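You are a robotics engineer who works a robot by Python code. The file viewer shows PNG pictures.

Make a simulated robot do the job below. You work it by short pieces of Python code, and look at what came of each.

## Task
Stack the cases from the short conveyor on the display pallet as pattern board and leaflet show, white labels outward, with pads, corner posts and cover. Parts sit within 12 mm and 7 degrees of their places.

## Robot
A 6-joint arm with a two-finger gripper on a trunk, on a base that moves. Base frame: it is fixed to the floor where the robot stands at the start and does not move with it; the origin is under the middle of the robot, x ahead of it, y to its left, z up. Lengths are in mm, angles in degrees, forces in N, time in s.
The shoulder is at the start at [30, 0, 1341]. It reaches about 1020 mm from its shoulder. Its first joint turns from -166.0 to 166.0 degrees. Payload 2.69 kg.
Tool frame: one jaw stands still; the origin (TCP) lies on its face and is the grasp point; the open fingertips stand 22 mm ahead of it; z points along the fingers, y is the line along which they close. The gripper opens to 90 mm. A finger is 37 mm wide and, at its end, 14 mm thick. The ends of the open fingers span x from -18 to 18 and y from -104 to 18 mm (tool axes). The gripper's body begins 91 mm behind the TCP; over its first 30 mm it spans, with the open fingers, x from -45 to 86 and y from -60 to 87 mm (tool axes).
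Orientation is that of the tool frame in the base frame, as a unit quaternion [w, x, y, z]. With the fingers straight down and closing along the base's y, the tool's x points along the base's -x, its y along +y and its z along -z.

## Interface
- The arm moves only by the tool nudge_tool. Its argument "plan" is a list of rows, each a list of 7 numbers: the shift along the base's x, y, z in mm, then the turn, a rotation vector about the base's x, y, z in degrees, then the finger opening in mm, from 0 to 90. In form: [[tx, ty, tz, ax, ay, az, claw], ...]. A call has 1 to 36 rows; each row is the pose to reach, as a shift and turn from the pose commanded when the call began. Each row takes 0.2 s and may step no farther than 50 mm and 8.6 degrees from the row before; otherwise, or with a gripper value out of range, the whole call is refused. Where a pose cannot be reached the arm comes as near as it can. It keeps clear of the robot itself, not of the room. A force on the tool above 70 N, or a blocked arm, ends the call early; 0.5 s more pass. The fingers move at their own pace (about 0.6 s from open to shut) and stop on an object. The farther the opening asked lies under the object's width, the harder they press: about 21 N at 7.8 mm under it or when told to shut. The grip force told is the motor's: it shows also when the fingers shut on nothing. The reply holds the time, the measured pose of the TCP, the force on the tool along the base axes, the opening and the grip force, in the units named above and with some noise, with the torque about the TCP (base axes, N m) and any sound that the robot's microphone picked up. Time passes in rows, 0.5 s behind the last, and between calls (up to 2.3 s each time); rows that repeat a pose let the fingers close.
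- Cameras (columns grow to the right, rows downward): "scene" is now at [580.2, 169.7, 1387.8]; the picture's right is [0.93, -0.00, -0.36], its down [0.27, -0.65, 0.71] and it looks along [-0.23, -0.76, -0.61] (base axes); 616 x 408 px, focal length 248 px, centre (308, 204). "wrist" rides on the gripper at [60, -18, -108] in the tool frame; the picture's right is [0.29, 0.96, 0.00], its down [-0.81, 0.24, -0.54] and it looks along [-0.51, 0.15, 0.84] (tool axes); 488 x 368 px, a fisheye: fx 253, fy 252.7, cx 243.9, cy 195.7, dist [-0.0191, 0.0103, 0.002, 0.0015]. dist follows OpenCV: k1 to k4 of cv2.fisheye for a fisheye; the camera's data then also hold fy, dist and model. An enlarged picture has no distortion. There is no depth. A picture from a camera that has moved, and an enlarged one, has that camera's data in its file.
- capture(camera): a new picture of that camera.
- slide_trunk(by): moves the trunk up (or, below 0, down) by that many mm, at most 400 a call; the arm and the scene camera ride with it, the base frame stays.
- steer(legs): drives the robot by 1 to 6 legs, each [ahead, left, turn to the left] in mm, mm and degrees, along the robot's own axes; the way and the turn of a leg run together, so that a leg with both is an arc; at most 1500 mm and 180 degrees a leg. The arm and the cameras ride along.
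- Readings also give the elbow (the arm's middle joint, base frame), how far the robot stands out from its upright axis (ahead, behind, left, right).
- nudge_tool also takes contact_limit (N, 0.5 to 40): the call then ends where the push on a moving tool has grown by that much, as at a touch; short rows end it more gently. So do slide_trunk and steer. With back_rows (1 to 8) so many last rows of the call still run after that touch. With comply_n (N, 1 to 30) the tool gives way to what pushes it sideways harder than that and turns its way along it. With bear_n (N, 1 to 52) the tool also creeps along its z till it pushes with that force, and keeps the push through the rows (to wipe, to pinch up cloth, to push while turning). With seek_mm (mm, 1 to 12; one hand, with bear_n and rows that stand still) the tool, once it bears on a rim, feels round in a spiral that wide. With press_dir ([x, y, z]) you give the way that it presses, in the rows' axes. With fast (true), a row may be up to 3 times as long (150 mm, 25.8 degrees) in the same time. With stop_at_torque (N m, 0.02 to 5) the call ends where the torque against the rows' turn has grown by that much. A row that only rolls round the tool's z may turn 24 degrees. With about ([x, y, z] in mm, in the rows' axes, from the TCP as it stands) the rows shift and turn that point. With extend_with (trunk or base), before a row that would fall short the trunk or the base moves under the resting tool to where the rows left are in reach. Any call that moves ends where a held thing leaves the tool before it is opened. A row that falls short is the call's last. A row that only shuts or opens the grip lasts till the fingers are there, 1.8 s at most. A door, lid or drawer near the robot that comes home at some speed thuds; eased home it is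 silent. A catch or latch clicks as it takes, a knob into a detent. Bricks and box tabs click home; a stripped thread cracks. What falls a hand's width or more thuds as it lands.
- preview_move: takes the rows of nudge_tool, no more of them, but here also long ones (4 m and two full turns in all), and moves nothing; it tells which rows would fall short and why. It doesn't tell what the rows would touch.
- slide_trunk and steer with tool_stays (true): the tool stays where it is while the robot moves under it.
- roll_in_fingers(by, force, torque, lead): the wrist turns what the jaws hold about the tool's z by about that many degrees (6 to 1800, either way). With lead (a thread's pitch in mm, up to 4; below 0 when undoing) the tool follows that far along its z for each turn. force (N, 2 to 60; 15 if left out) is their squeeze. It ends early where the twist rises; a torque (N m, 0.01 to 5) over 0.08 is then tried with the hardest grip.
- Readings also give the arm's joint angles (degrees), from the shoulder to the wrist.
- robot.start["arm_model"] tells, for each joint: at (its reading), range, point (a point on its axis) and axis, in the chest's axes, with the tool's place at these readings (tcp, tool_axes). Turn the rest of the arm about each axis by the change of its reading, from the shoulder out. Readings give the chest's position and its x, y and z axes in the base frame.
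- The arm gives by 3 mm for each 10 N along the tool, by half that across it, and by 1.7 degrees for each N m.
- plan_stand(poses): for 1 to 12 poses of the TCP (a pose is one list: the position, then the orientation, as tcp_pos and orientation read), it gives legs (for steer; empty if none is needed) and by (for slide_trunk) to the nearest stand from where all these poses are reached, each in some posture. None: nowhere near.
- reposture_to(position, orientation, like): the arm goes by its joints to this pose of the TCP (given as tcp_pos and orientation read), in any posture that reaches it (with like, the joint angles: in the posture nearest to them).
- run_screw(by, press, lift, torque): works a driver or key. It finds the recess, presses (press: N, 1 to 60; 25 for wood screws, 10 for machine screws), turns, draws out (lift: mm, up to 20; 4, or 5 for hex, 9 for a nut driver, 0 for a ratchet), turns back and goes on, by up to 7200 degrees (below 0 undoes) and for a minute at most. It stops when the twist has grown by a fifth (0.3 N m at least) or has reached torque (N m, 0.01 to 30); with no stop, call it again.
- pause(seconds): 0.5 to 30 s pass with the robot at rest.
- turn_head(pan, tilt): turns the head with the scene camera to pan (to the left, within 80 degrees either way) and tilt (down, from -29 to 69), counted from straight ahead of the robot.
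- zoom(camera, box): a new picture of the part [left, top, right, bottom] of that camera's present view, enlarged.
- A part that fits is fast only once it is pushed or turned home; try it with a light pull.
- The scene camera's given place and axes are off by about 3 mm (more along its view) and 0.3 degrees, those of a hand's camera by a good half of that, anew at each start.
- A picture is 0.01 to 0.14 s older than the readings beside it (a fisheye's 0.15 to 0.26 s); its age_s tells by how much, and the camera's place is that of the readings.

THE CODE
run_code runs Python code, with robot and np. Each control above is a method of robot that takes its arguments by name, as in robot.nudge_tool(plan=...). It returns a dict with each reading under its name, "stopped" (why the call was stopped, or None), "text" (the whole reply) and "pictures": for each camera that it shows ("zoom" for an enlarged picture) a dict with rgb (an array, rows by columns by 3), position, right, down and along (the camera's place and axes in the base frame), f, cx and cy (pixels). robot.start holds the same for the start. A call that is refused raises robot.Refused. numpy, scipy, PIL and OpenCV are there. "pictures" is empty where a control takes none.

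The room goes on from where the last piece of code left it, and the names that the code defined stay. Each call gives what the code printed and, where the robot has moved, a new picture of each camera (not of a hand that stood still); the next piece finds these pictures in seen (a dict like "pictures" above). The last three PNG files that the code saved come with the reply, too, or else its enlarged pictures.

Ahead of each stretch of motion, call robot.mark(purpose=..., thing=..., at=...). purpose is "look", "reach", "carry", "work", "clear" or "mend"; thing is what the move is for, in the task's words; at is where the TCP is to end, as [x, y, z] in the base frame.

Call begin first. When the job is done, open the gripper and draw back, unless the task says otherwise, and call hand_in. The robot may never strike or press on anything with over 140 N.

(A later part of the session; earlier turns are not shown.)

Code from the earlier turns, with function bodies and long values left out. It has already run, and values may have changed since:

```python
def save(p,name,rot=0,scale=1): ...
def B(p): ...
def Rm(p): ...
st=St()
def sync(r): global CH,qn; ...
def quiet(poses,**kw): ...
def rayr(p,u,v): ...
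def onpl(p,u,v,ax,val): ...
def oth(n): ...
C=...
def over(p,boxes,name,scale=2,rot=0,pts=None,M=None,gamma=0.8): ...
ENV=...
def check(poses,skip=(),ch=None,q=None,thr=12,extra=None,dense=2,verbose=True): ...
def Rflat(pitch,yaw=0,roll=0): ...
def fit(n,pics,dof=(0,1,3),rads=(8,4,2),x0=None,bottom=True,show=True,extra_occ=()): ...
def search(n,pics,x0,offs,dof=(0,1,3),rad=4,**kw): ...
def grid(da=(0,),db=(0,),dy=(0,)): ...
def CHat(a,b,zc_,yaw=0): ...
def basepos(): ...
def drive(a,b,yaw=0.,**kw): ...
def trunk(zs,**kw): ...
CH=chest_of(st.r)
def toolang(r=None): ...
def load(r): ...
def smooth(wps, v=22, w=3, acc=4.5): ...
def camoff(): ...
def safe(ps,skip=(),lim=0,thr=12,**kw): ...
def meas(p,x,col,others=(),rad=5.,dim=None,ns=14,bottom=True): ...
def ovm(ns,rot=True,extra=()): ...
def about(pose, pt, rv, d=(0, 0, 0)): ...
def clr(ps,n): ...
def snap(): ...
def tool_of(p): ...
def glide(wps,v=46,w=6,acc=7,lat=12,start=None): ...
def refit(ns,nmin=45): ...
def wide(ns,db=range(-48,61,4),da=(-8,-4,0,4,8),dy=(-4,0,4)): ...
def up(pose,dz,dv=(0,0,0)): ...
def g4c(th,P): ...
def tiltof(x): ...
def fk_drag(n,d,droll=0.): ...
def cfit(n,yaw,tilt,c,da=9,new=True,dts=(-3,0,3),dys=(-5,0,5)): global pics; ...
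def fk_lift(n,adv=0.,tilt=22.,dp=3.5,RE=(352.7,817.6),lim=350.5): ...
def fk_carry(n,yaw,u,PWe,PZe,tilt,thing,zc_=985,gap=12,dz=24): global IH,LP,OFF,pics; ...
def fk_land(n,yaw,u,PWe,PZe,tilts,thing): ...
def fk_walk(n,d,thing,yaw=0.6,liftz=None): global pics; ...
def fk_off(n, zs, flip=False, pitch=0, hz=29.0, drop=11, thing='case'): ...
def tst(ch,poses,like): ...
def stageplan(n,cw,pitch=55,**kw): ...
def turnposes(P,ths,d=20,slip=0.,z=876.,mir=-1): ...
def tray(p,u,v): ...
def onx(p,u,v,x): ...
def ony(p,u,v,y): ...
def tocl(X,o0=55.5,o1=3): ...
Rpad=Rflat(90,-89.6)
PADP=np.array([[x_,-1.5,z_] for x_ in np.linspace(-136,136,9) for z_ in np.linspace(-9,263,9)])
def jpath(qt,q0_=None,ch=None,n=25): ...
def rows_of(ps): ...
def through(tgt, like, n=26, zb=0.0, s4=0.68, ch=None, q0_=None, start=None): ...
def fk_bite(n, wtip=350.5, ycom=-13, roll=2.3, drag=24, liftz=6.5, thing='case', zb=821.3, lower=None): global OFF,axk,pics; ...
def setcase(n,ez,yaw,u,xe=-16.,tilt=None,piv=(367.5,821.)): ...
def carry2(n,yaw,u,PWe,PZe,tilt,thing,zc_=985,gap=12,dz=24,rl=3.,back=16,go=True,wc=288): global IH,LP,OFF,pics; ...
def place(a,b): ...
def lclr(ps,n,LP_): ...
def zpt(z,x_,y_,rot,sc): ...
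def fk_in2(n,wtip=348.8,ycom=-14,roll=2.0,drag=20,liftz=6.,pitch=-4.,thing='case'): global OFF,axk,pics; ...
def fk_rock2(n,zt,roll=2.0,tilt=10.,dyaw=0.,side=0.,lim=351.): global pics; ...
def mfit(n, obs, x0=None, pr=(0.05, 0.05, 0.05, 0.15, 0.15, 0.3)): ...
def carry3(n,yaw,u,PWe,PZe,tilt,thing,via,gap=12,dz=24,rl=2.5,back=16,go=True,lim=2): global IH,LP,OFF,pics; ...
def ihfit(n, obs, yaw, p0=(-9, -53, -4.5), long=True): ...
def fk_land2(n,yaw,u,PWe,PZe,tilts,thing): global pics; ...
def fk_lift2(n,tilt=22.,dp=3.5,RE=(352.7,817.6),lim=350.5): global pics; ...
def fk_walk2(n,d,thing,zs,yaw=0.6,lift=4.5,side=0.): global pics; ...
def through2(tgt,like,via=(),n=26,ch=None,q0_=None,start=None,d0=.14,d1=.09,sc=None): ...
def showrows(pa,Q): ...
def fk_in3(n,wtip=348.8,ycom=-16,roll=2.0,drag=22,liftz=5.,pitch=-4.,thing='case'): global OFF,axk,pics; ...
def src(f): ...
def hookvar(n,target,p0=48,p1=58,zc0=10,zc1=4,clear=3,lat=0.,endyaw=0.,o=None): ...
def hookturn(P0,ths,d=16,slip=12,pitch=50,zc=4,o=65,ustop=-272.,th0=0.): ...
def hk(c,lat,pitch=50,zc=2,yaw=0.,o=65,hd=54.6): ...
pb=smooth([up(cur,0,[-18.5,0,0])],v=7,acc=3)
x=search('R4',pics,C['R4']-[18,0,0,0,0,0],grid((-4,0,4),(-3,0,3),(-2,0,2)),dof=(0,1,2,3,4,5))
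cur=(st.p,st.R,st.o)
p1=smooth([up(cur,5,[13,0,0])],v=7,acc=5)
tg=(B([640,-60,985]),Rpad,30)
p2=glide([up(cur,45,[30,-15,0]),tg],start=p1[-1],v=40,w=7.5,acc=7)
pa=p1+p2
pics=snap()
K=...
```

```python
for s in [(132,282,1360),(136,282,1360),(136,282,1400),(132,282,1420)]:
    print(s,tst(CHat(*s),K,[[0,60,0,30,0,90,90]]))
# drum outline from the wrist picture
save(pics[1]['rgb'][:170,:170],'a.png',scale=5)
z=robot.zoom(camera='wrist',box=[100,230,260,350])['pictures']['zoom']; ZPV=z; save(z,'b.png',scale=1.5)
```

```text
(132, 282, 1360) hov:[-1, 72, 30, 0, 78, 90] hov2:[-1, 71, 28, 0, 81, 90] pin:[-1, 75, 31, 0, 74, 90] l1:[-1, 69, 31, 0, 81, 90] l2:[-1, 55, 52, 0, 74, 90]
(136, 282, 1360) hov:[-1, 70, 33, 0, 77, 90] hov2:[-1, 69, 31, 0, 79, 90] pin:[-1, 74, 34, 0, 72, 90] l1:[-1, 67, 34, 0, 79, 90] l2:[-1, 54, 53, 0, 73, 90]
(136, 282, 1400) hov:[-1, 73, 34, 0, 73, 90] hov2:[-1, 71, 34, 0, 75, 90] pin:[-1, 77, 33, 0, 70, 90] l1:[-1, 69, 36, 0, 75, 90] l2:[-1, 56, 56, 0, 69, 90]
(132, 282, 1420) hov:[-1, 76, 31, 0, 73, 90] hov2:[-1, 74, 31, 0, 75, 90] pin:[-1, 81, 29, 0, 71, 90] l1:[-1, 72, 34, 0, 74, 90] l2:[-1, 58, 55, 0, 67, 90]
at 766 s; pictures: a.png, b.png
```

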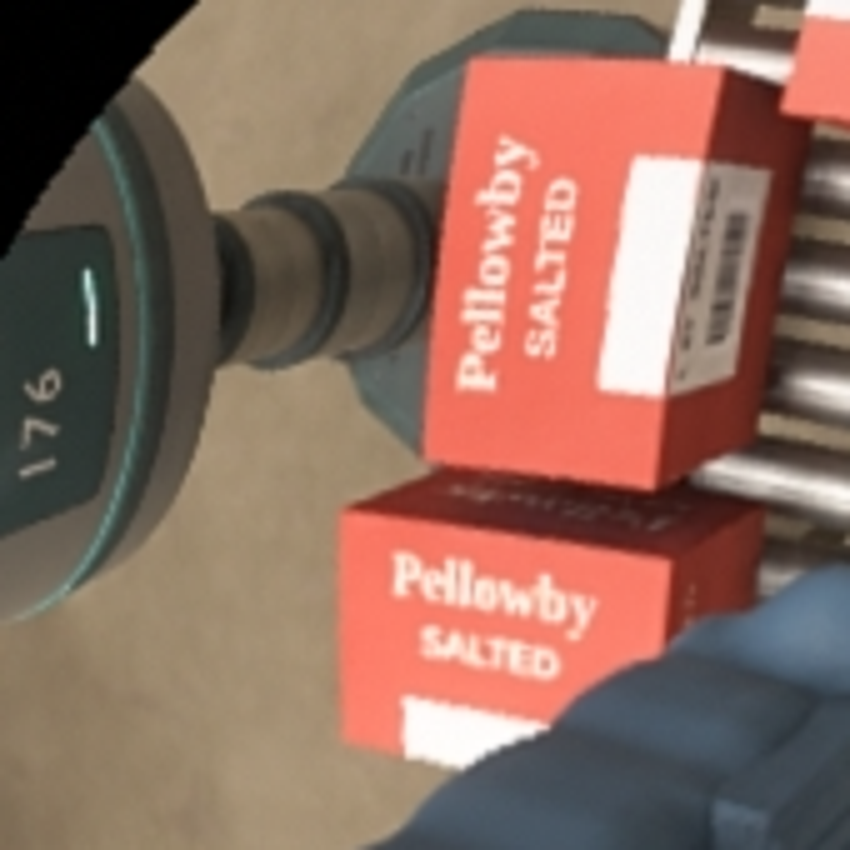

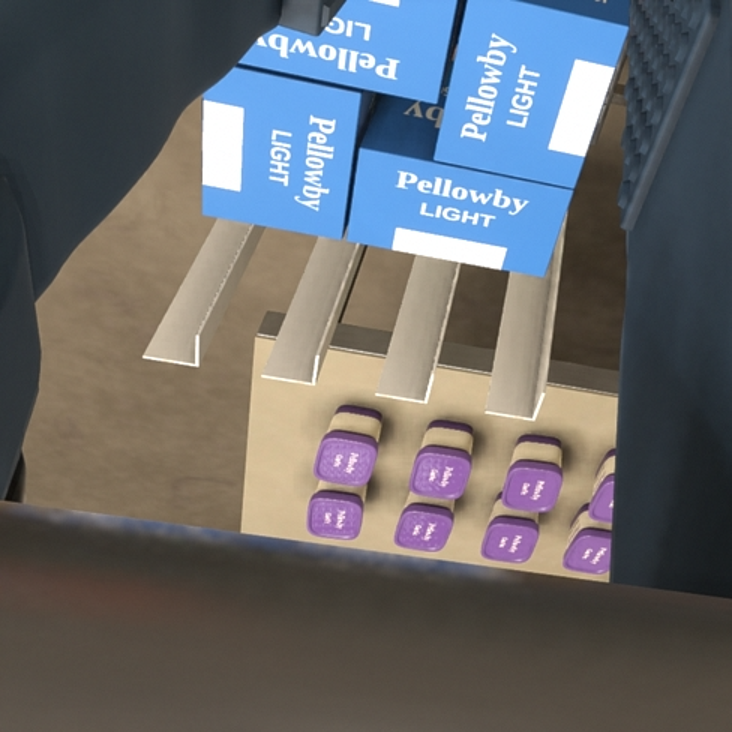

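```python
r=trunk(1345)
r=drive(131,282)
pics=snap(); OFF=camoff(); print(OFF)
hv=(B([934,290,1180]),Rpad,22)
pa=glide([(B([905,305,1290]),Rpad,26),hv],v=40,acc=7); safe(pa,thr=25)
r=quiet(pa)
pics=snap(); OFF=camoff(); print(OFF)
```

```text
chest z 1346.4 tcp [ 640.8  -59.3 1392.2] F [0.  0.  0.8] 
base [133.7 273.7  -0.7] tcp [ 868.6  327.1 1392.3] F [ 0.3  0.5 -0.2] 
[ 1.   1.5 -1.3]
rows 12 ikerr 0.0 jmargin 25 minJ5 77 maxdq 3 qend [-2. 68.  0. 35. -0. 77. 91.] near {'pads': (21.0, 'fix', 11)}
tcp [ 930.7  288.8 1181.6] cmd [ 934.  290. 1180.] F [ 0.8 -1.1  0.2] T [-22. -34.   0.] o 21.9 g 0.1 
[ 4.   2.9 -0.7]
at 780 s; pictures: scene, wrist
```

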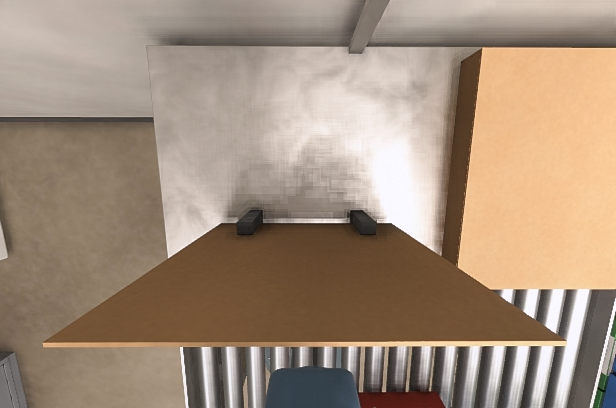

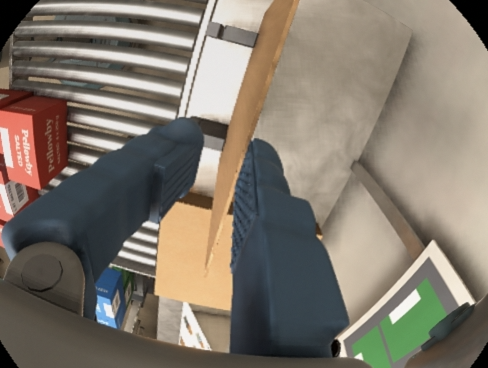

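```python
PB13=pics
zl=robot.zoom(camera='scene',box=[20,315,110,375])['pictures']['zoom']; zr=robot.zoom(camera='scene',box=[500,315,590,375])['pictures']['zoom']
save(zl,'a.png'); save(zr,'b.png'); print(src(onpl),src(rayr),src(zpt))
T_,Rt_=tool_of(pics[1]); print(T_,Rt_.round(3))
for zt in (1131,1133,1135):
    a_=onpl(pics[0],43.5,342.6,2,zt); b_=onpl(pics[0],566,341.5,2,zt); print(zt,a_,b_,np.linalg.norm(a_-b_))
```

```text
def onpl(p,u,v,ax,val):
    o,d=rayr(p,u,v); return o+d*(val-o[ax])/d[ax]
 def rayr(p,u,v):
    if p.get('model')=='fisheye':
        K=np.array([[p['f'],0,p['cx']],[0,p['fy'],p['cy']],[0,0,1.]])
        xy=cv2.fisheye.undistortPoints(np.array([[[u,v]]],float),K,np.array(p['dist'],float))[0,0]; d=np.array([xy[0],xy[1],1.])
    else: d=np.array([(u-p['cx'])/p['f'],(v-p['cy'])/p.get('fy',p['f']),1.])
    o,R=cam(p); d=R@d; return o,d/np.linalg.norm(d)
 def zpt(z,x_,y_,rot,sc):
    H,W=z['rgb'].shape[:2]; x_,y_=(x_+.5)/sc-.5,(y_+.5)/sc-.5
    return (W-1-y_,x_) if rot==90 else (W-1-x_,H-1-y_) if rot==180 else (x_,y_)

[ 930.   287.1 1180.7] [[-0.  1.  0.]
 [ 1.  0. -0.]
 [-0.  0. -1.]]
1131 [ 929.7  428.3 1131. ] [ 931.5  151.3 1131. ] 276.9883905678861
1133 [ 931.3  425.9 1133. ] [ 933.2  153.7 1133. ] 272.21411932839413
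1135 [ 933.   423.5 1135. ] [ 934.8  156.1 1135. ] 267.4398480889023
at 780 s; pictures: a.png, b.png
```

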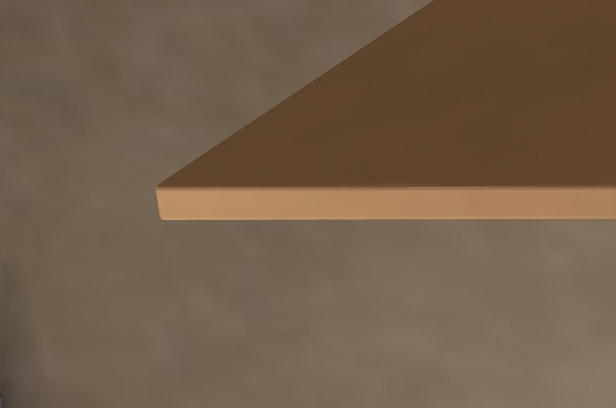

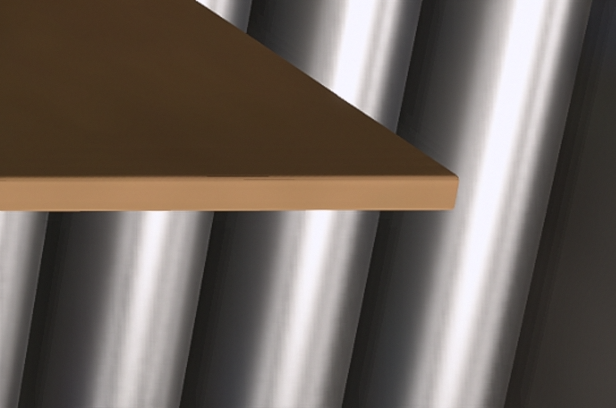

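```python
print(st.r['time'], Rm(st.p), st.o)
pics=snap(); OFF=camoff(); print(OFF)
a_=onpl(pics[0],42.6,342.0,2,1134); b_=onpl(pics[0],566.4,340.5,2,1134); print(a_,b_,np.linalg.norm(a_-b_))
padx=np.array([931.7,289.8,1134.3-135,0.4,0,0])
over(pics[1],[(padx,np.array([3,270,270.]))],'b.png',scale=2.5); over(pics[0],[(padx,np.array([3,270,270.]))],'a.png',scale=2)
```

```text
779.7 [ 934.  290. 1180.] 22.0
[ 4.   2.9 -0.7]
[ 932.5  425.1 1134. ] [ 934.6  154.8 1134. ] 270.313757818087
at 780 s; pictures: b.png, a.png
```

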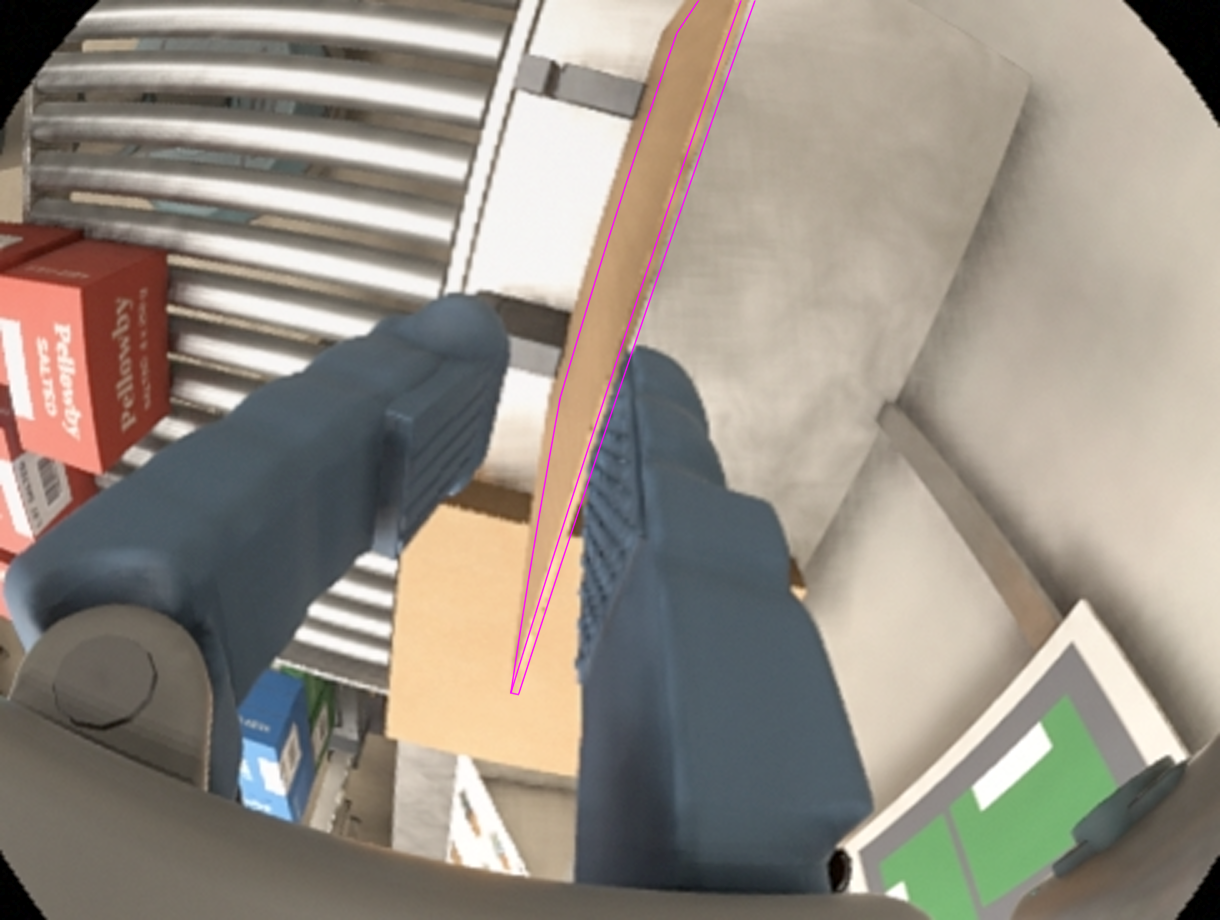

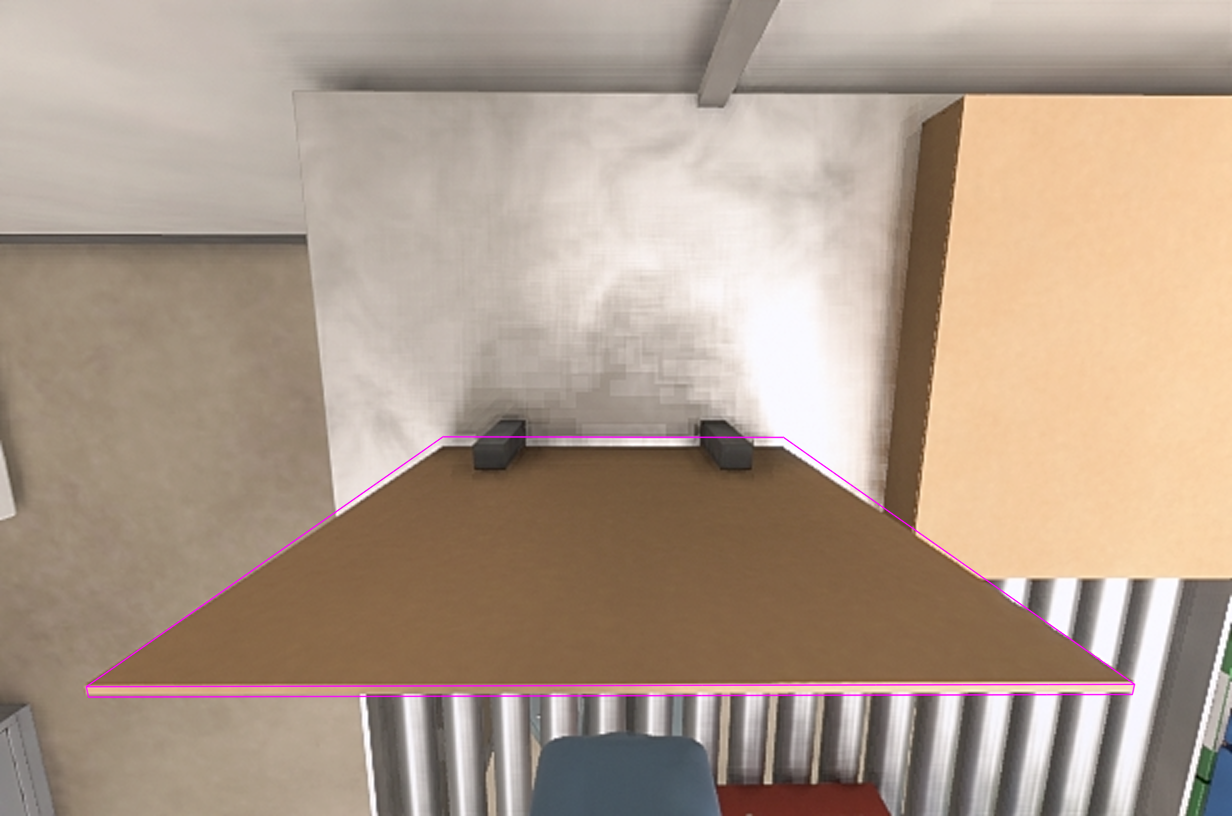

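```python
g=about((B(np.array([932.6,290,1125.])+OFF),Rpad,22),np.array([932.6,290,1125.])+OFF,[0,1.5,0])
w1=up(g,30,[5.5,0,0]); w2=up(g,8,[3.5,0,0]); w3=(g[0],g[1],16)
pa=smooth([w1,w2,w3],v=13,w=2,acc=5); safe(pa,skip=('pads',),thr=25)
robot.mark(purpose='reach',thing='second pad in the rack',at=list(map(float,g[0]))); r=quiet(pa)
assert not r['stopped'] and np.linalg.norm(r['force'])<5
r=quiet([(g[0],g[1],0)]*2)
pics=snap(); print(camoff())
```

```text
rows 8 ikerr 0.0 jmargin 21 minJ5 77 maxdq 5 qend [-3. 74.  0. 30.  0. 77. 91.] near {}
tcp [ 934.7  293.  1126. ] cmd [ 936.6  292.9 1124.3] F [ 0.1 -0.1 -0.2] T [-11.  19.  20.] o 15.6 g 0.0 
tcp [ 934.5  293.1 1124.8] cmd [ 936.6  292.9 1124.3] F [0.3 0.2 0.1] T [   7. -136.  -20.] o 2.5 g 17.7 
[ 2.3  2.  -1. ]
at 783 s; pictures: scene, wrist
```

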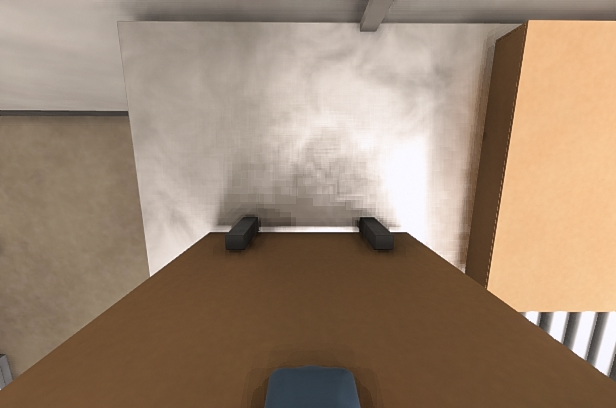

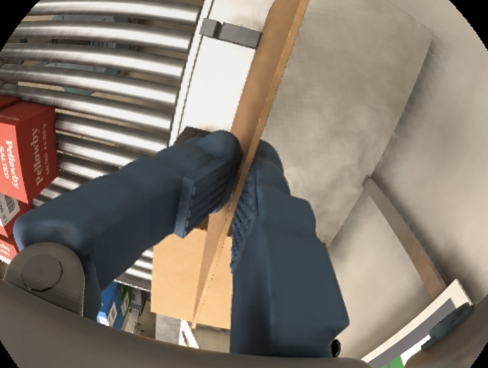

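```python
cur=(st.p,st.R,st.o)
wp=[up(cur,40,[0.5,0,0]),up(cur,92,[1.,0,0]),up(cur,125,[-20,0,0]),up(cur,140,[-75,-10,0])]
pa=glide(wp,v=30,acc=5); safe(pa,skip=('pads',),thr=20)
robot.mark(purpose='carry',thing='second pad',at=list(map(float,B([406,-498,917])))); r=quiet(pa)
pics=snap(); PB14=pics; print(load(r))
```

```text
rows 13 ikerr 0.0 jmargin 20 minJ5 73 maxdq 11 qend [-2. 49.  0. 60. -0. 73. 91.] near {}
tcp [ 858.1  281.8 1264.9] cmd [ 861.6  282.9 1264.3] F [ 0.1  0.2 -0.8] T [ -5.  -8. -60.] o 2.5 g 17.8 
Fz -0.8 y 0 z 0
at 786 s; pictures: scene, wrist
```

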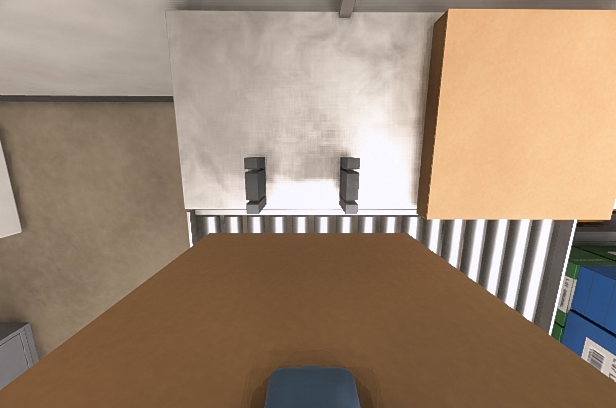

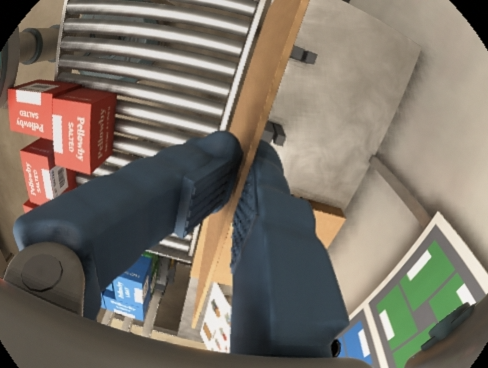

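```python
ZC14=robot.zoom(camera='scene',box=[390,130,540,230])['pictures']['zoom']
ZP14=robot.zoom(camera='scene',box=[190,190,430,350])['pictures']['zoom']
def inplane(p,u,v,y=0.):
    T_,Rt_=tool_of(pics[1]); o,d=rayr(p,u,v); o=Rt_.T@(o-T_); d=Rt_.T@d; return o+d*(y-o[1])/d[1]
print([inplane(pics[0],*q).round(1) for q in [(209,233),(408,233),(0,386),(615,389)]])
save(ZP14,'a.png',scale=1.5); save(ZC14,'b.png',scale=1.5)
r=drive(-375,-190)
pics=snap(); print(camoff())
```

```text
[array([129.9,   0. , 244.4]), array([-130.1,    0. ,  246.2]), array([134.1,   0. ,  24.5]), array([-128.6,    0. ,   22.6])]
base [-375.1 -198.1   -1.6] tcp [ 348.4 -190.2 1263.8] F [-0.4 -0.2 -0.1] 
[-0.1  0.4 -0.6]
at 790 s; pictures: scene, wrist, a.png, b.png
```

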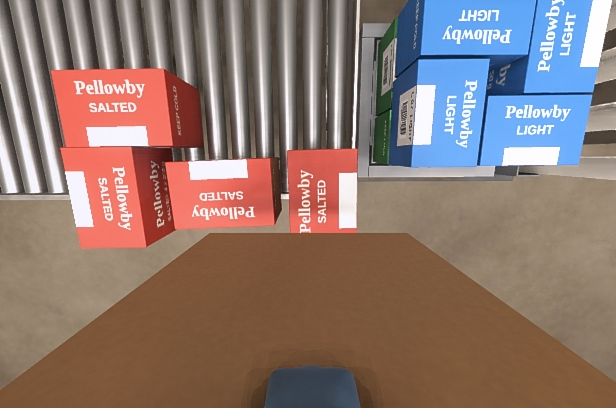

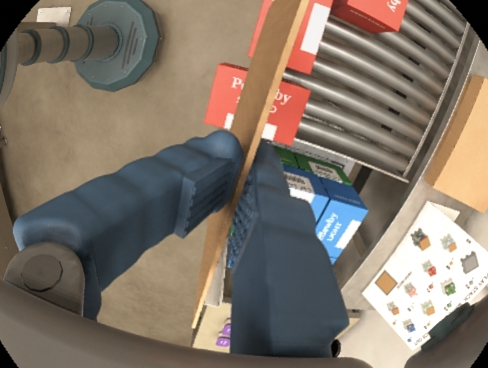

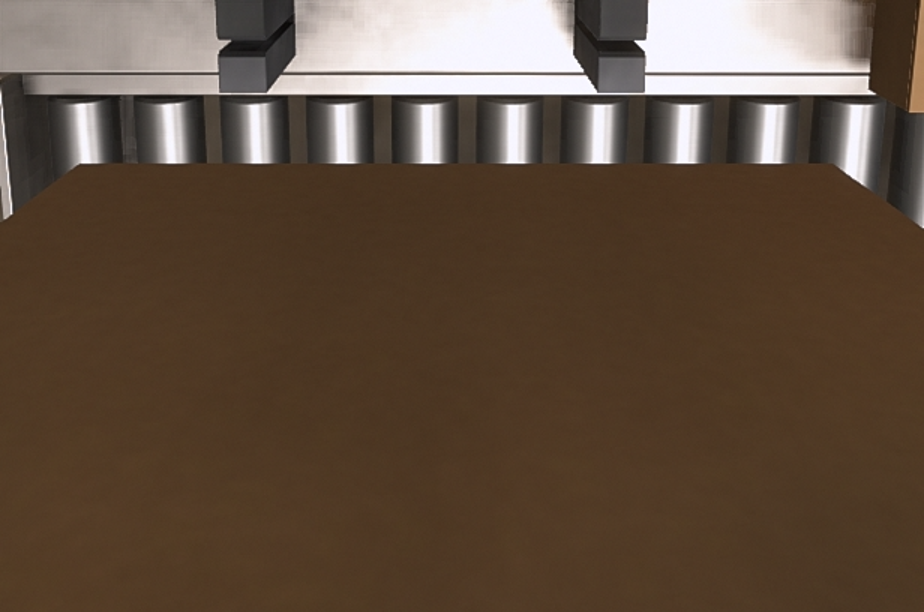

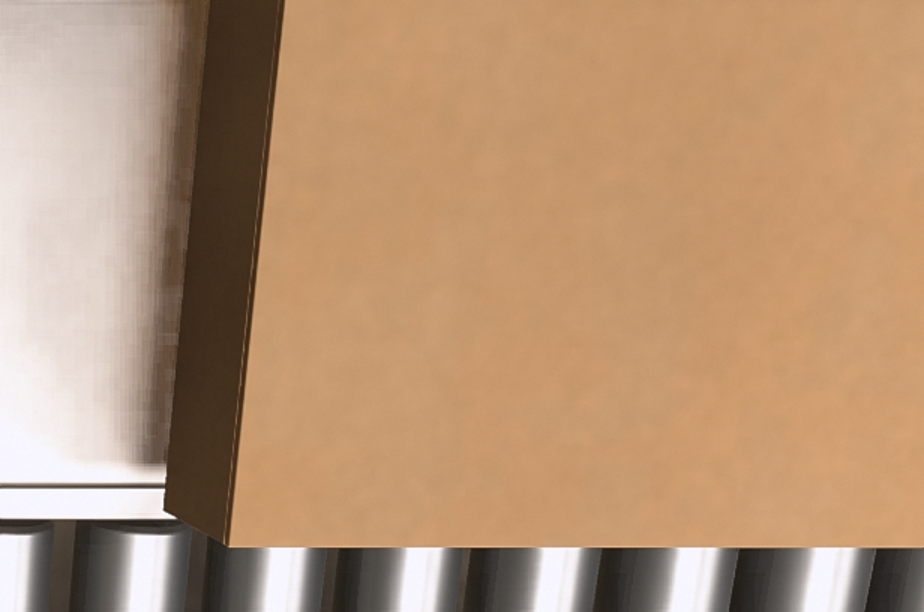

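```python
PB15=pics; sv={k:C[k].copy() for k in C}
for n in ['R1','R2','R3','R4','B2','B4','B1','B3']:
    x=fit(n,[pics[0]],rads=(8,4,2),show=False,bottom=False); print(n,x[[0,1,3]],'was',sv[n][[0,1,3]],len(meas(pics[0],x,n[0],oth(n),2)))
ovm(list(C),rot=False)
NEW={k:C[k].copy() for k in C}; C.update(sv)
Rlay=Rflat(0,0.6,90)
tgt=(B([375,-497.8,917+35+400]),Rlay,0)
print(tst(CH,{'t':tgt},[[27,40,0,110,-30,-60,100],[27,40,0,110,-30,-60,-80]]))
print(tst(CHat(*basepos()[:2],946,basepos()[2]),{'lay':(B([406,-497.8,917]),Rlay,0),'ret':(B([350,-497.8,917]),Rflat(0,0.6,0),0)},[[27,40,0,110,-30,-60,100]]))
```

```text
R1 [371.9 137.9 -88.9] was [374.  138.2 -89.2] 70
R2 [379.1 -49.  182.5] was [385.  -50.5 182.6] 66
R3 [ 369.8 -211.5   92.1] was [ 375.  -213.8   92.2] 23
R4 [509.2 104.2   1. ] was [514.  103.8   1.1] 62
B2 [ 485.7 -555.5    2.4] was [ 487.6 -556.6    0.9] 40
B4 [ 506.9 -412.9  -89.1] was [ 512.1 -414.2  -89.1] 107
B1 [ 624.7 -580.3   90.9] was [ 627.5 -582.8   90.2] 28
B3 [ 649.5 -440.2  180.6] was [ 655.1 -442.9  179.9] 60
t:[31, 42, 99, -40, -58, 114]
lay:[29, 49, 93, -38, -58, 112] ret:[32, 44, 103, -39, -63, 20]
at 790 s; pictures: a.png, b.png
```

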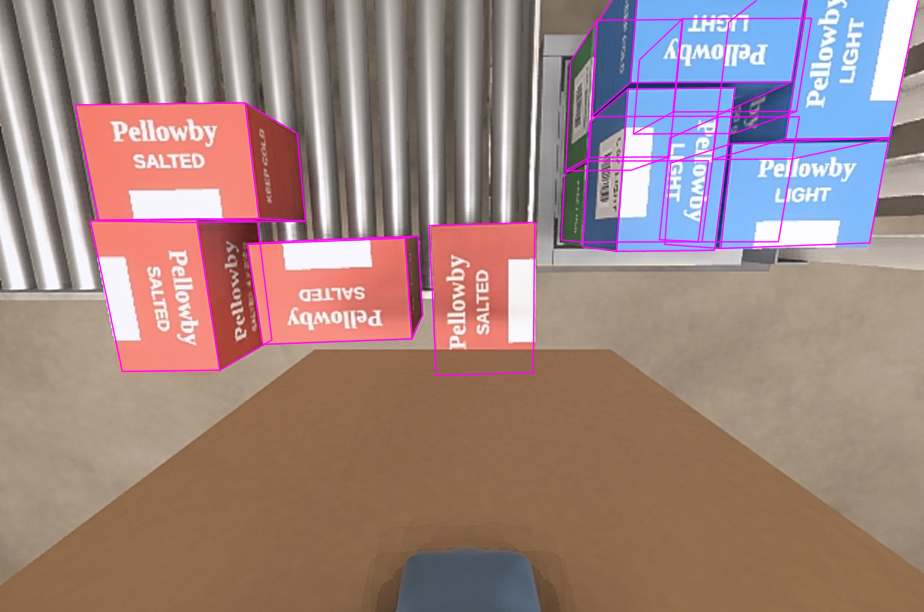

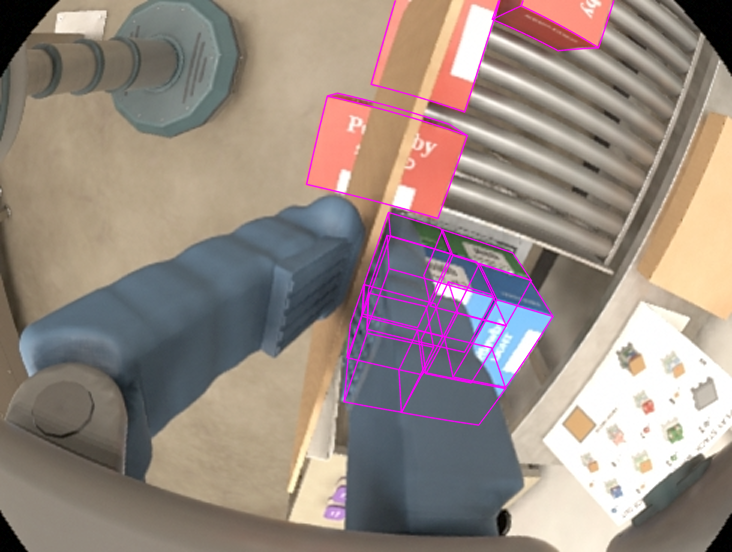

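```python
tgt=(B([398,-498.5,917+33+400]),Rlay,0)
pa,Q=through2(tgt,np.array([31,42,0,99,-40,-58,114.]),via=[(365,-330,1310)],n=26)
showrows(pa,Q); check(pa,thr=25,extra=PADP)
print(robot.preview_move(plan=rows_of(pa))['text'][:600])
```

```text
[-1 47 63  0 71 90] [ 349. -192. 1264.] 2 0.5
[-1 46 65  0 69 90] [ 349. -197. 1266.] 6 1.6
[ 0 44 67  0 65 90] [ 350. -206. 1269.] 9 2.6
[ 1 42 71  0 60 90] [ 351. -218. 1274.] 13 3.7
[ 2 40 75  0 54 90] [ 352. -232. 1279.] 15 4.3
[ 3 38 78  0 49 91] [ 354. -245. 1283.] 15 4.3
[ 4 36 82  0 43 91] [ 355. -259. 1288.] 15 4.3
[ 5 34 85  0 37 91] [ 357. -273. 1293.] 15 4.3
[ 6 33 88  0 32 91] [ 359. -287. 1297.] 15 4.3
[ 7 32 91  0 26 91] [ 360. -301. 1302.] 15 4.3
[ 9 31 93  0 20 91] [ 362. -314. 1306.] 15 4.3
[10 30 95  0 15 91] [ 365. -329. 1310.] 15 4.3
[11 30 97  0  9 91] [ 367. -343. 1313.] 15 4.3
[12 30 99  0  3 92] [ 370. -357. 1317.] 15 4.3
[ 13  30 101   0  -3  92] [ 372. -371. 1321.] 15 4.3
[ 14  30 102   0  -9  92] [ 375. -385. 1324.] 15 4.3
[ 15  31 103   0 -15  92] [ 377. -399. 1328.] 15 4.3
[ 16  32 104  -3 -21  95] [ 380. -413. 1331.] 15 4.3
[ 18  33 104  -7 -26  99] [ 383. -428. 1334.] 15 4.4
[ 20  35 104 -13 -32 103] [ 386. -442. 1338.] 15 4.5
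[ 22  36 103 -20 -38 108] [ 389. -456. 1341.] 15 4.9
[ 25  39 101 -27 -44 112] [ 392. -470. 1344.] 15 5.4
[ 27  41  99 -33 -50 114] [ 394. -483. 1347.] 13 5.2
[ 29  43  96 -37 -53 115] [ 396. -491. 1349.] 9 4.0
[ 30  44  95 -39 -56 115] [ 398. -497. 1350.] 6 2.6
[ 30  45  94 -40 -56 115] [ 398. -499. 1350.] 2 0.9
rows 26 ikerr 0.0 jmargin 43 minJ5 3 maxdq 7 qend [ 30.  45.   0.  94. -40. -56. 115.] near {}
every row is in reach
at 790 s; pictures: scene, wrist
```

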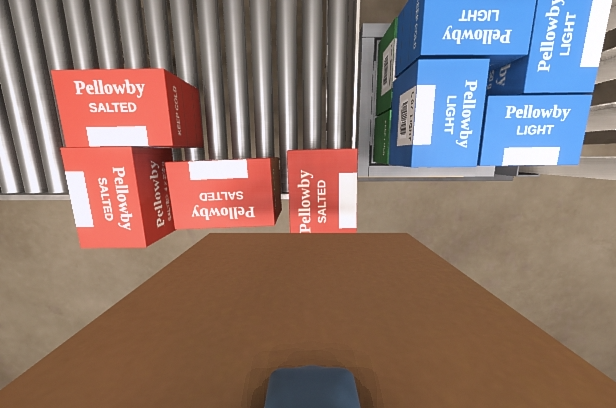

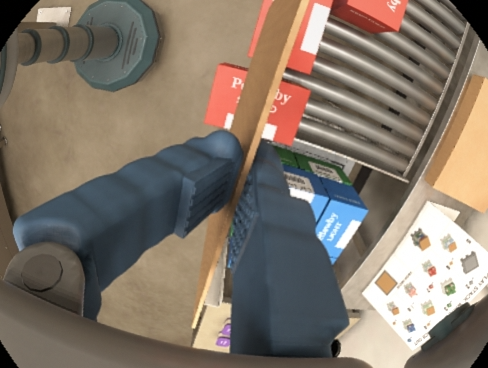

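```python
robot.mark(purpose='carry',thing='second pad',at=list(map(float,B([406,-498,917]))))
r=quiet(pa); print(r['joint angles'],r['chest position'])
assert not r['stopped'] and r['joint angles'][5]<-30
pics=snap(); save(pics[0],'a.png',scale=1.5); PB16=pics; print(camoff(),toolang())
```

```text
tcp [ 396.3 -498.9 1350.7] cmd [ 398.  -498.5 1350. ] F [-0.2  0.  -0.8] T [25. 20. 10.] o 2.5 g 17.9 
[30.2, 43.7, 0.0, 95.6, -39.6, -56.6, 114.4] [-366.4, 201.9, 1346.3]
[ 1.9  0.9 -0.5] [ 0.6  0.1 89.9]
at 796 s; pictures: scene, wrist, a.png
```

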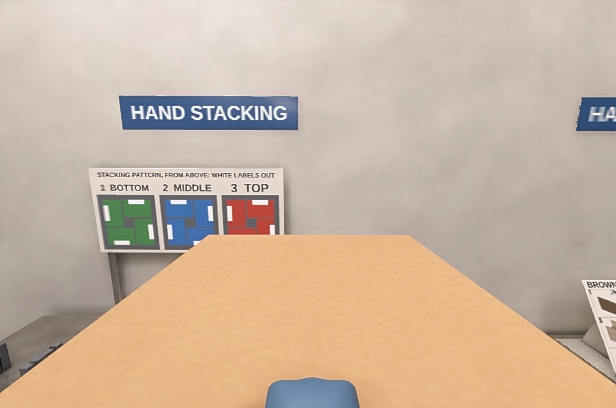

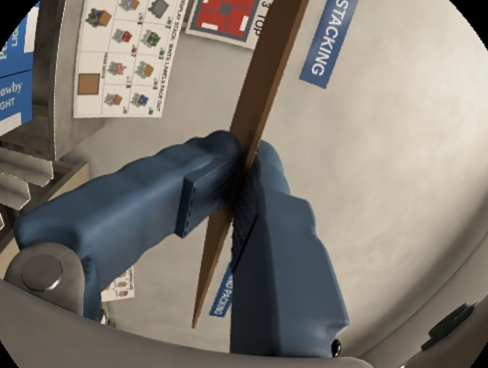

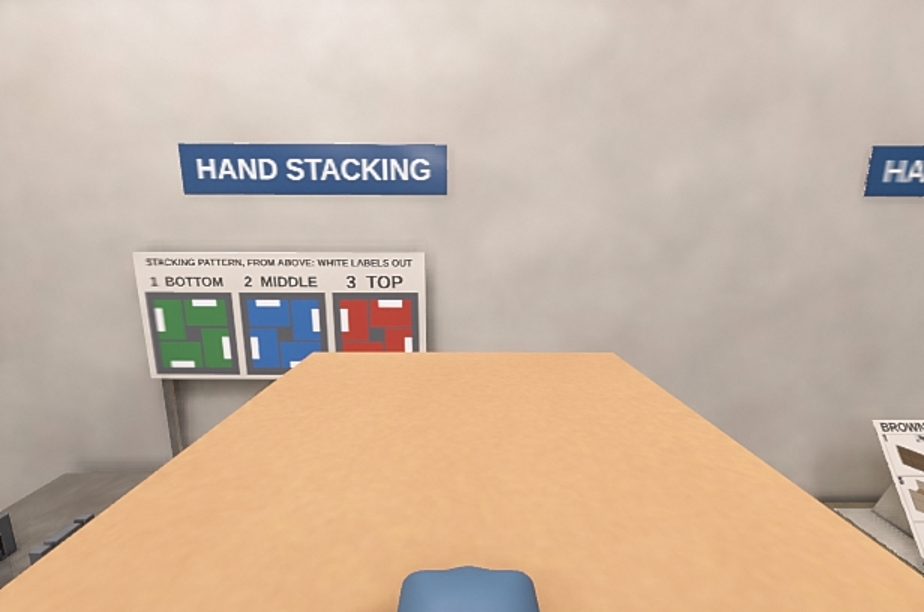

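```python
r=robot.slide_trunk(by=-400); sync(r); print(r['chest position'],Rm(st.p),Rm(r['force']),r['stopped'])
pics=snap(); OFF=camoff(); print(OFF,toolang()); PB17=pics
ovm(['B1','B2','B3','B4'],rot=False)
```

```text
[-366.4, 202.7, 946.0] [ 398.  -497.9  952.8] [-0.7 -0.7 -0.5] None
[2.7 0.8 1. ] [ 0.6  0.1 89.9]
at 802 s; pictures: scene, wrist, a.png, b.png
```

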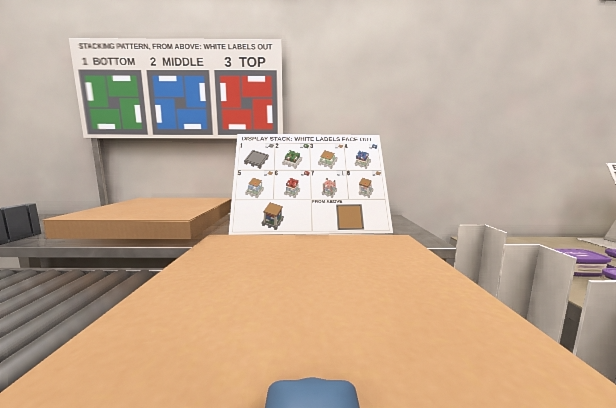

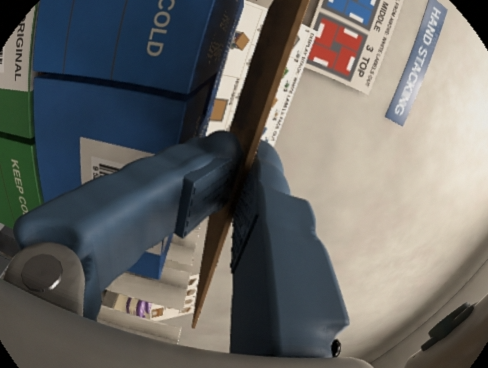

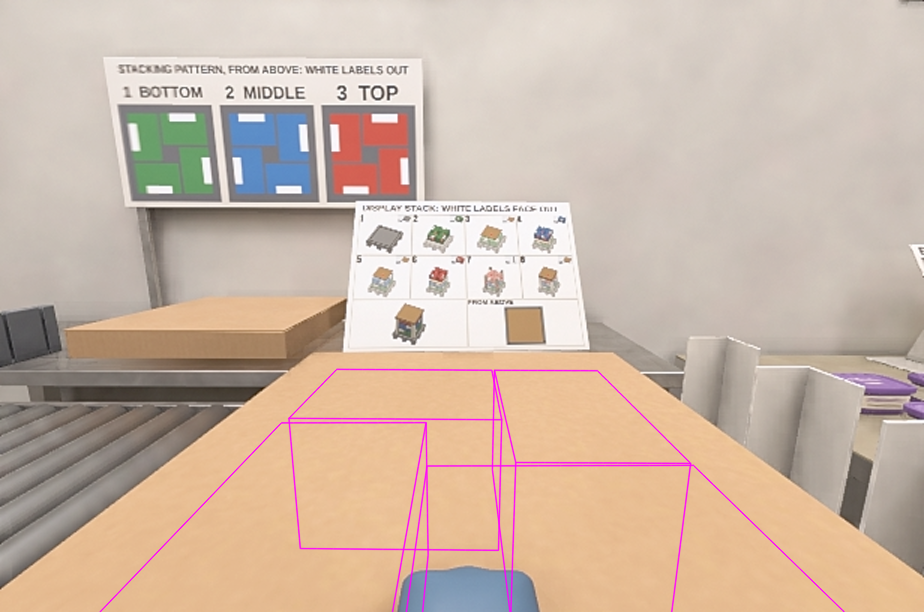

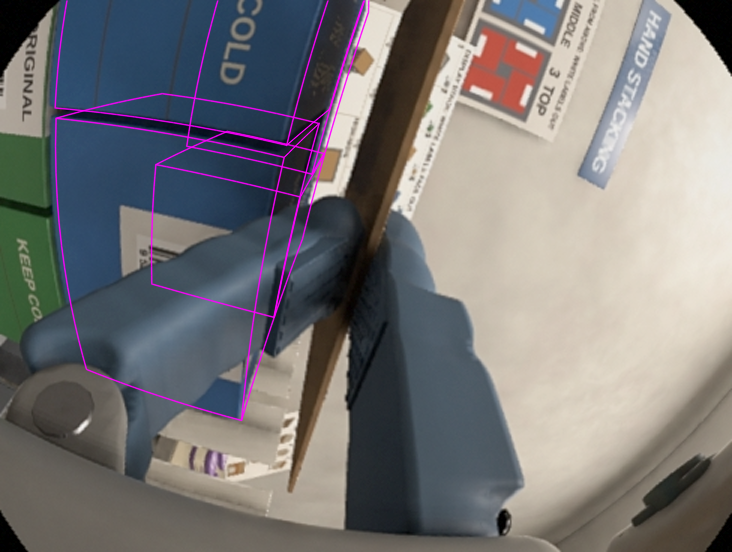

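```python
ZL17=robot.zoom(camera='scene',box=[225,130,400,240])['pictures']['zoom']
ZC17=robot.zoom(camera='scene',box=[20,170,240,290])['pictures']['zoom']
ZQ17=robot.zoom(camera='scene',box=[440,200,616,330])['pictures']['zoom']
save(ZL17,'a.png',scale=2); save(ZC17,'b.png',scale=2); save(ZQ17,'c.png',scale=1.5)
lay=(B(np.array([405.,-502.3,917.5])+OFF),Rflat(-0.8,1.2,90),0)
pa=smooth([up(lay,12,[-2,0,0]),lay],v=9,w=2,acc=4); check(pa,thr=12); print(clr(pa,'B2'),clr(pa,'B4'))
robot.mark(purpose='carry',thing='second pad',at=list(map(float,lay[0]))); r=quiet(pa)
pics=snap(); print(camoff(),toolang())
```

```text
rows 7 ikerr 0.0 jmargin 53 minJ5 56 maxdq 1 qend [ 30.  49.   0.  92. -39. -59. 113.] near {'B2': (6.8, 'fix', 6)}
[37, 33, 26, 20, 13, 8, 7] [38, 34, 28, 24, 19, 16, 15]
tcp [ 407.2 -501.8  916.2] cmd [ 407.7 -501.5  918.5] F [-0.3  0.9 -0.1] T [-39.  50. -40.] o 3.0 g 18.3 
[3.  1.4 3.1] [ 1.4 -1.1 88.9]
at 804 s; pictures: scene, wrist, a.png, b.png, c.png
```

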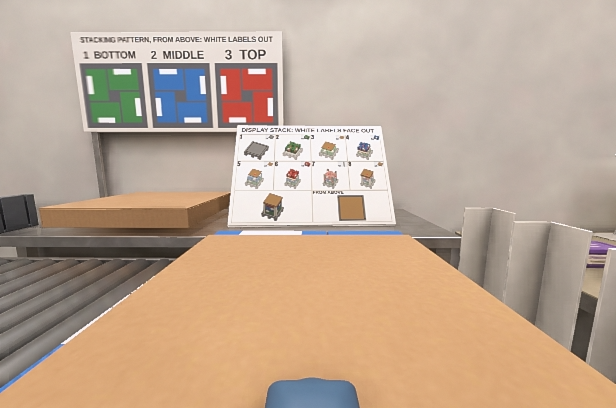

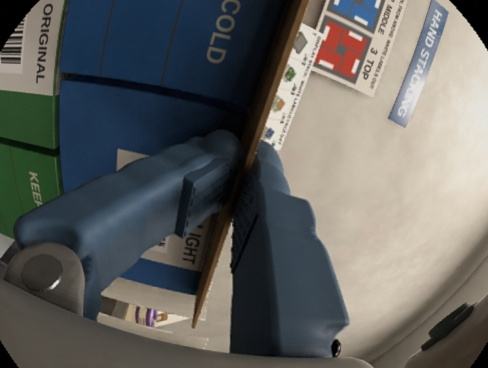

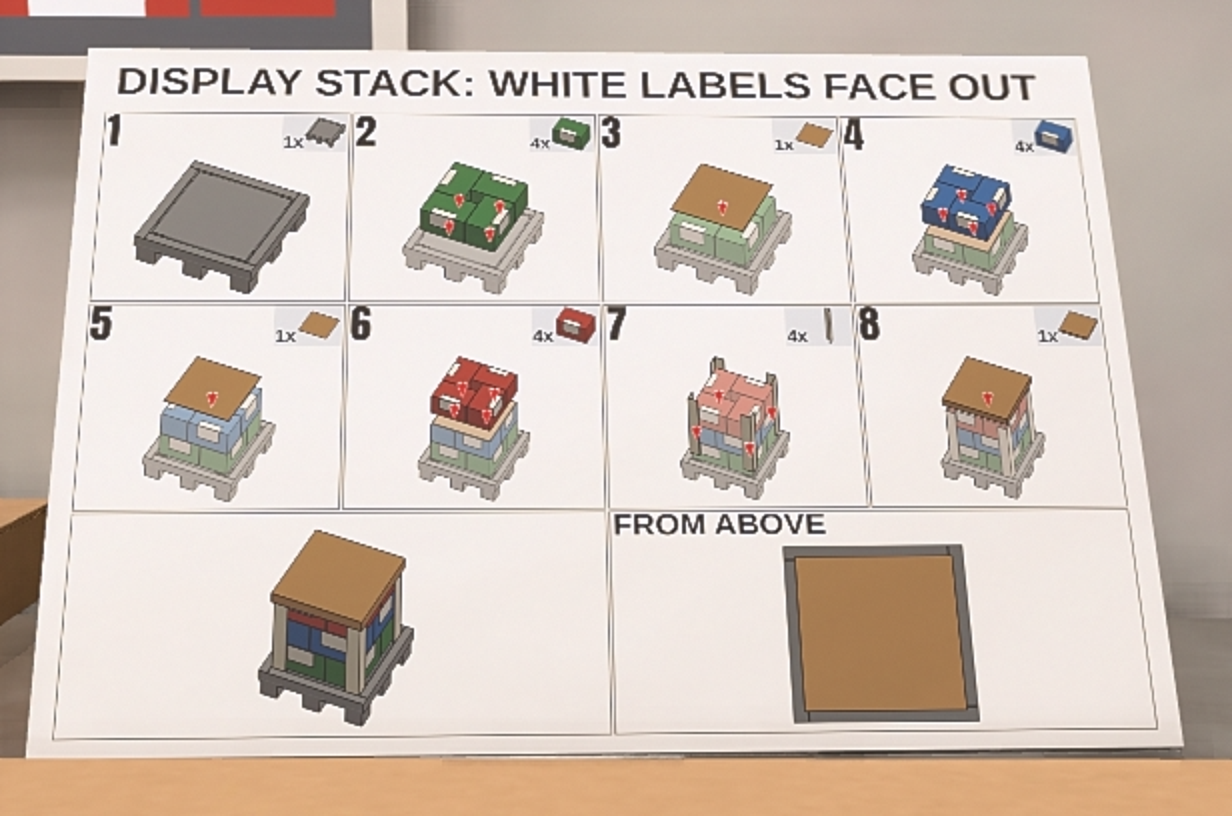

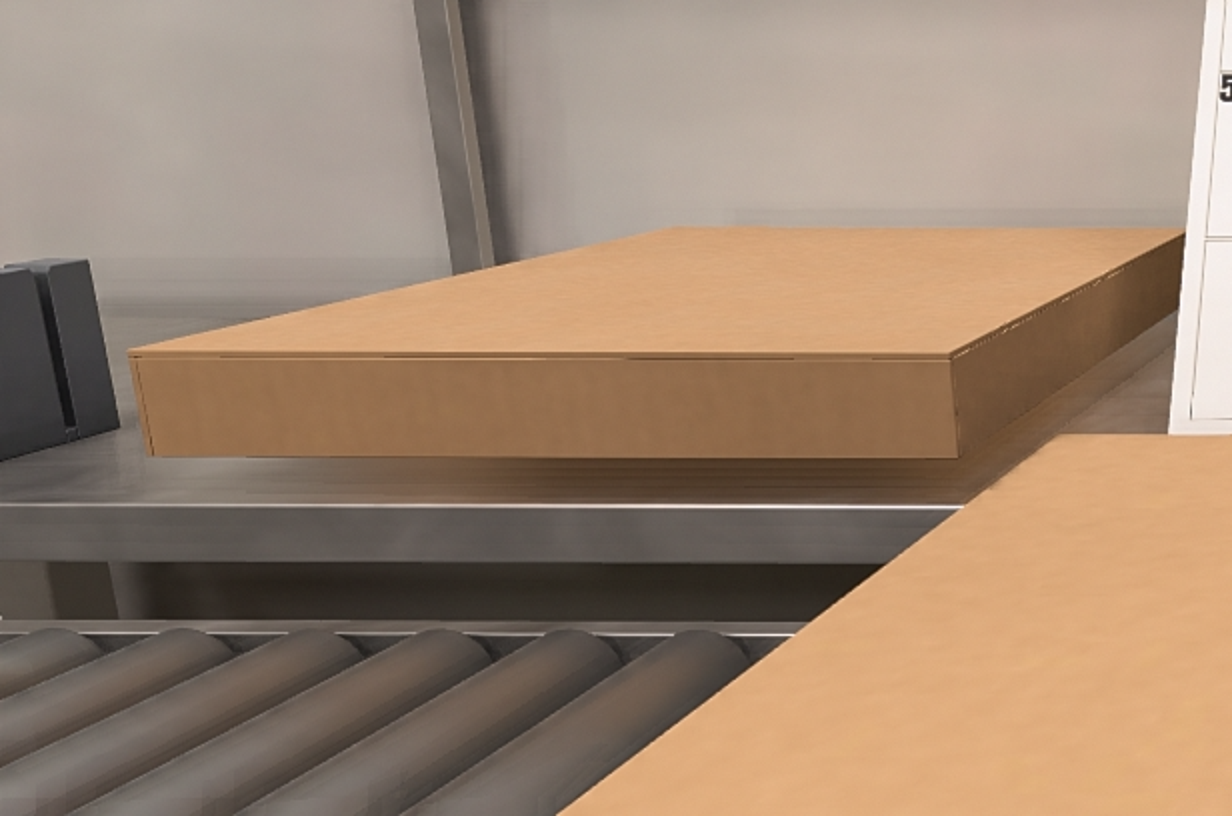

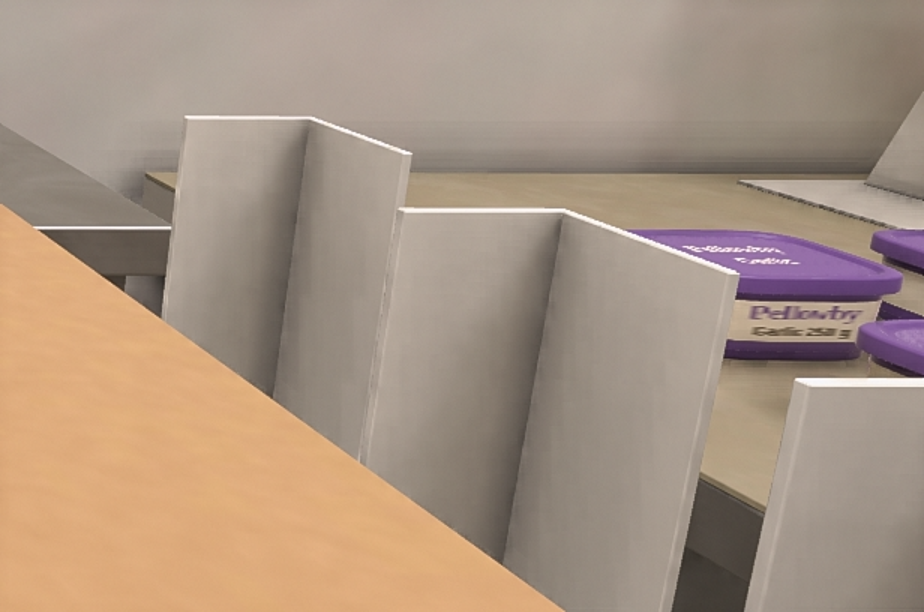

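```python
ZA=robot.zoom(camera='scene',box=[0,220,308,408])['pictures']['zoom']; ZB=robot.zoom(camera='scene',box=[308,220,616,408])['pictures']['zoom']
save(ZA,'a.png',scale=1.5); save(ZB,'b.png',scale=1.5)
for nm,q,z in [('pad far L',(207,235.5),915.5),('pad far R',(410,235.5),915.5),('pad near L',(0,393),915.5),('pad near R',(615,390),915.5),('blue near L',(0,387),912.5),('blue far L',(220,231),912.5),('blue far R',(399,231),912.5)]:
    print(nm,onpl(pics[0],*q,2,z))
print(pics[0]['position'],Rm(pics[0]['position']))
```

```text
pad far L [ 661.3 -360.9  915.5]
pad far R [ 665.6 -633.5  915.5]
pad near L [ 430.8 -368.9  915.5]
pad near R [ 436.3 -632.5  915.5]
blue near L [ 436.4 -361.2  912.5]
blue far L [ 694.2 -366.2  912.5]
blue far R [ 698.4 -630.2  912.5]
[-239.4 -554.5 1013.4] [ 333.8 -503.4 1013.4]
at 804 s; pictures: a.png, b.png
```

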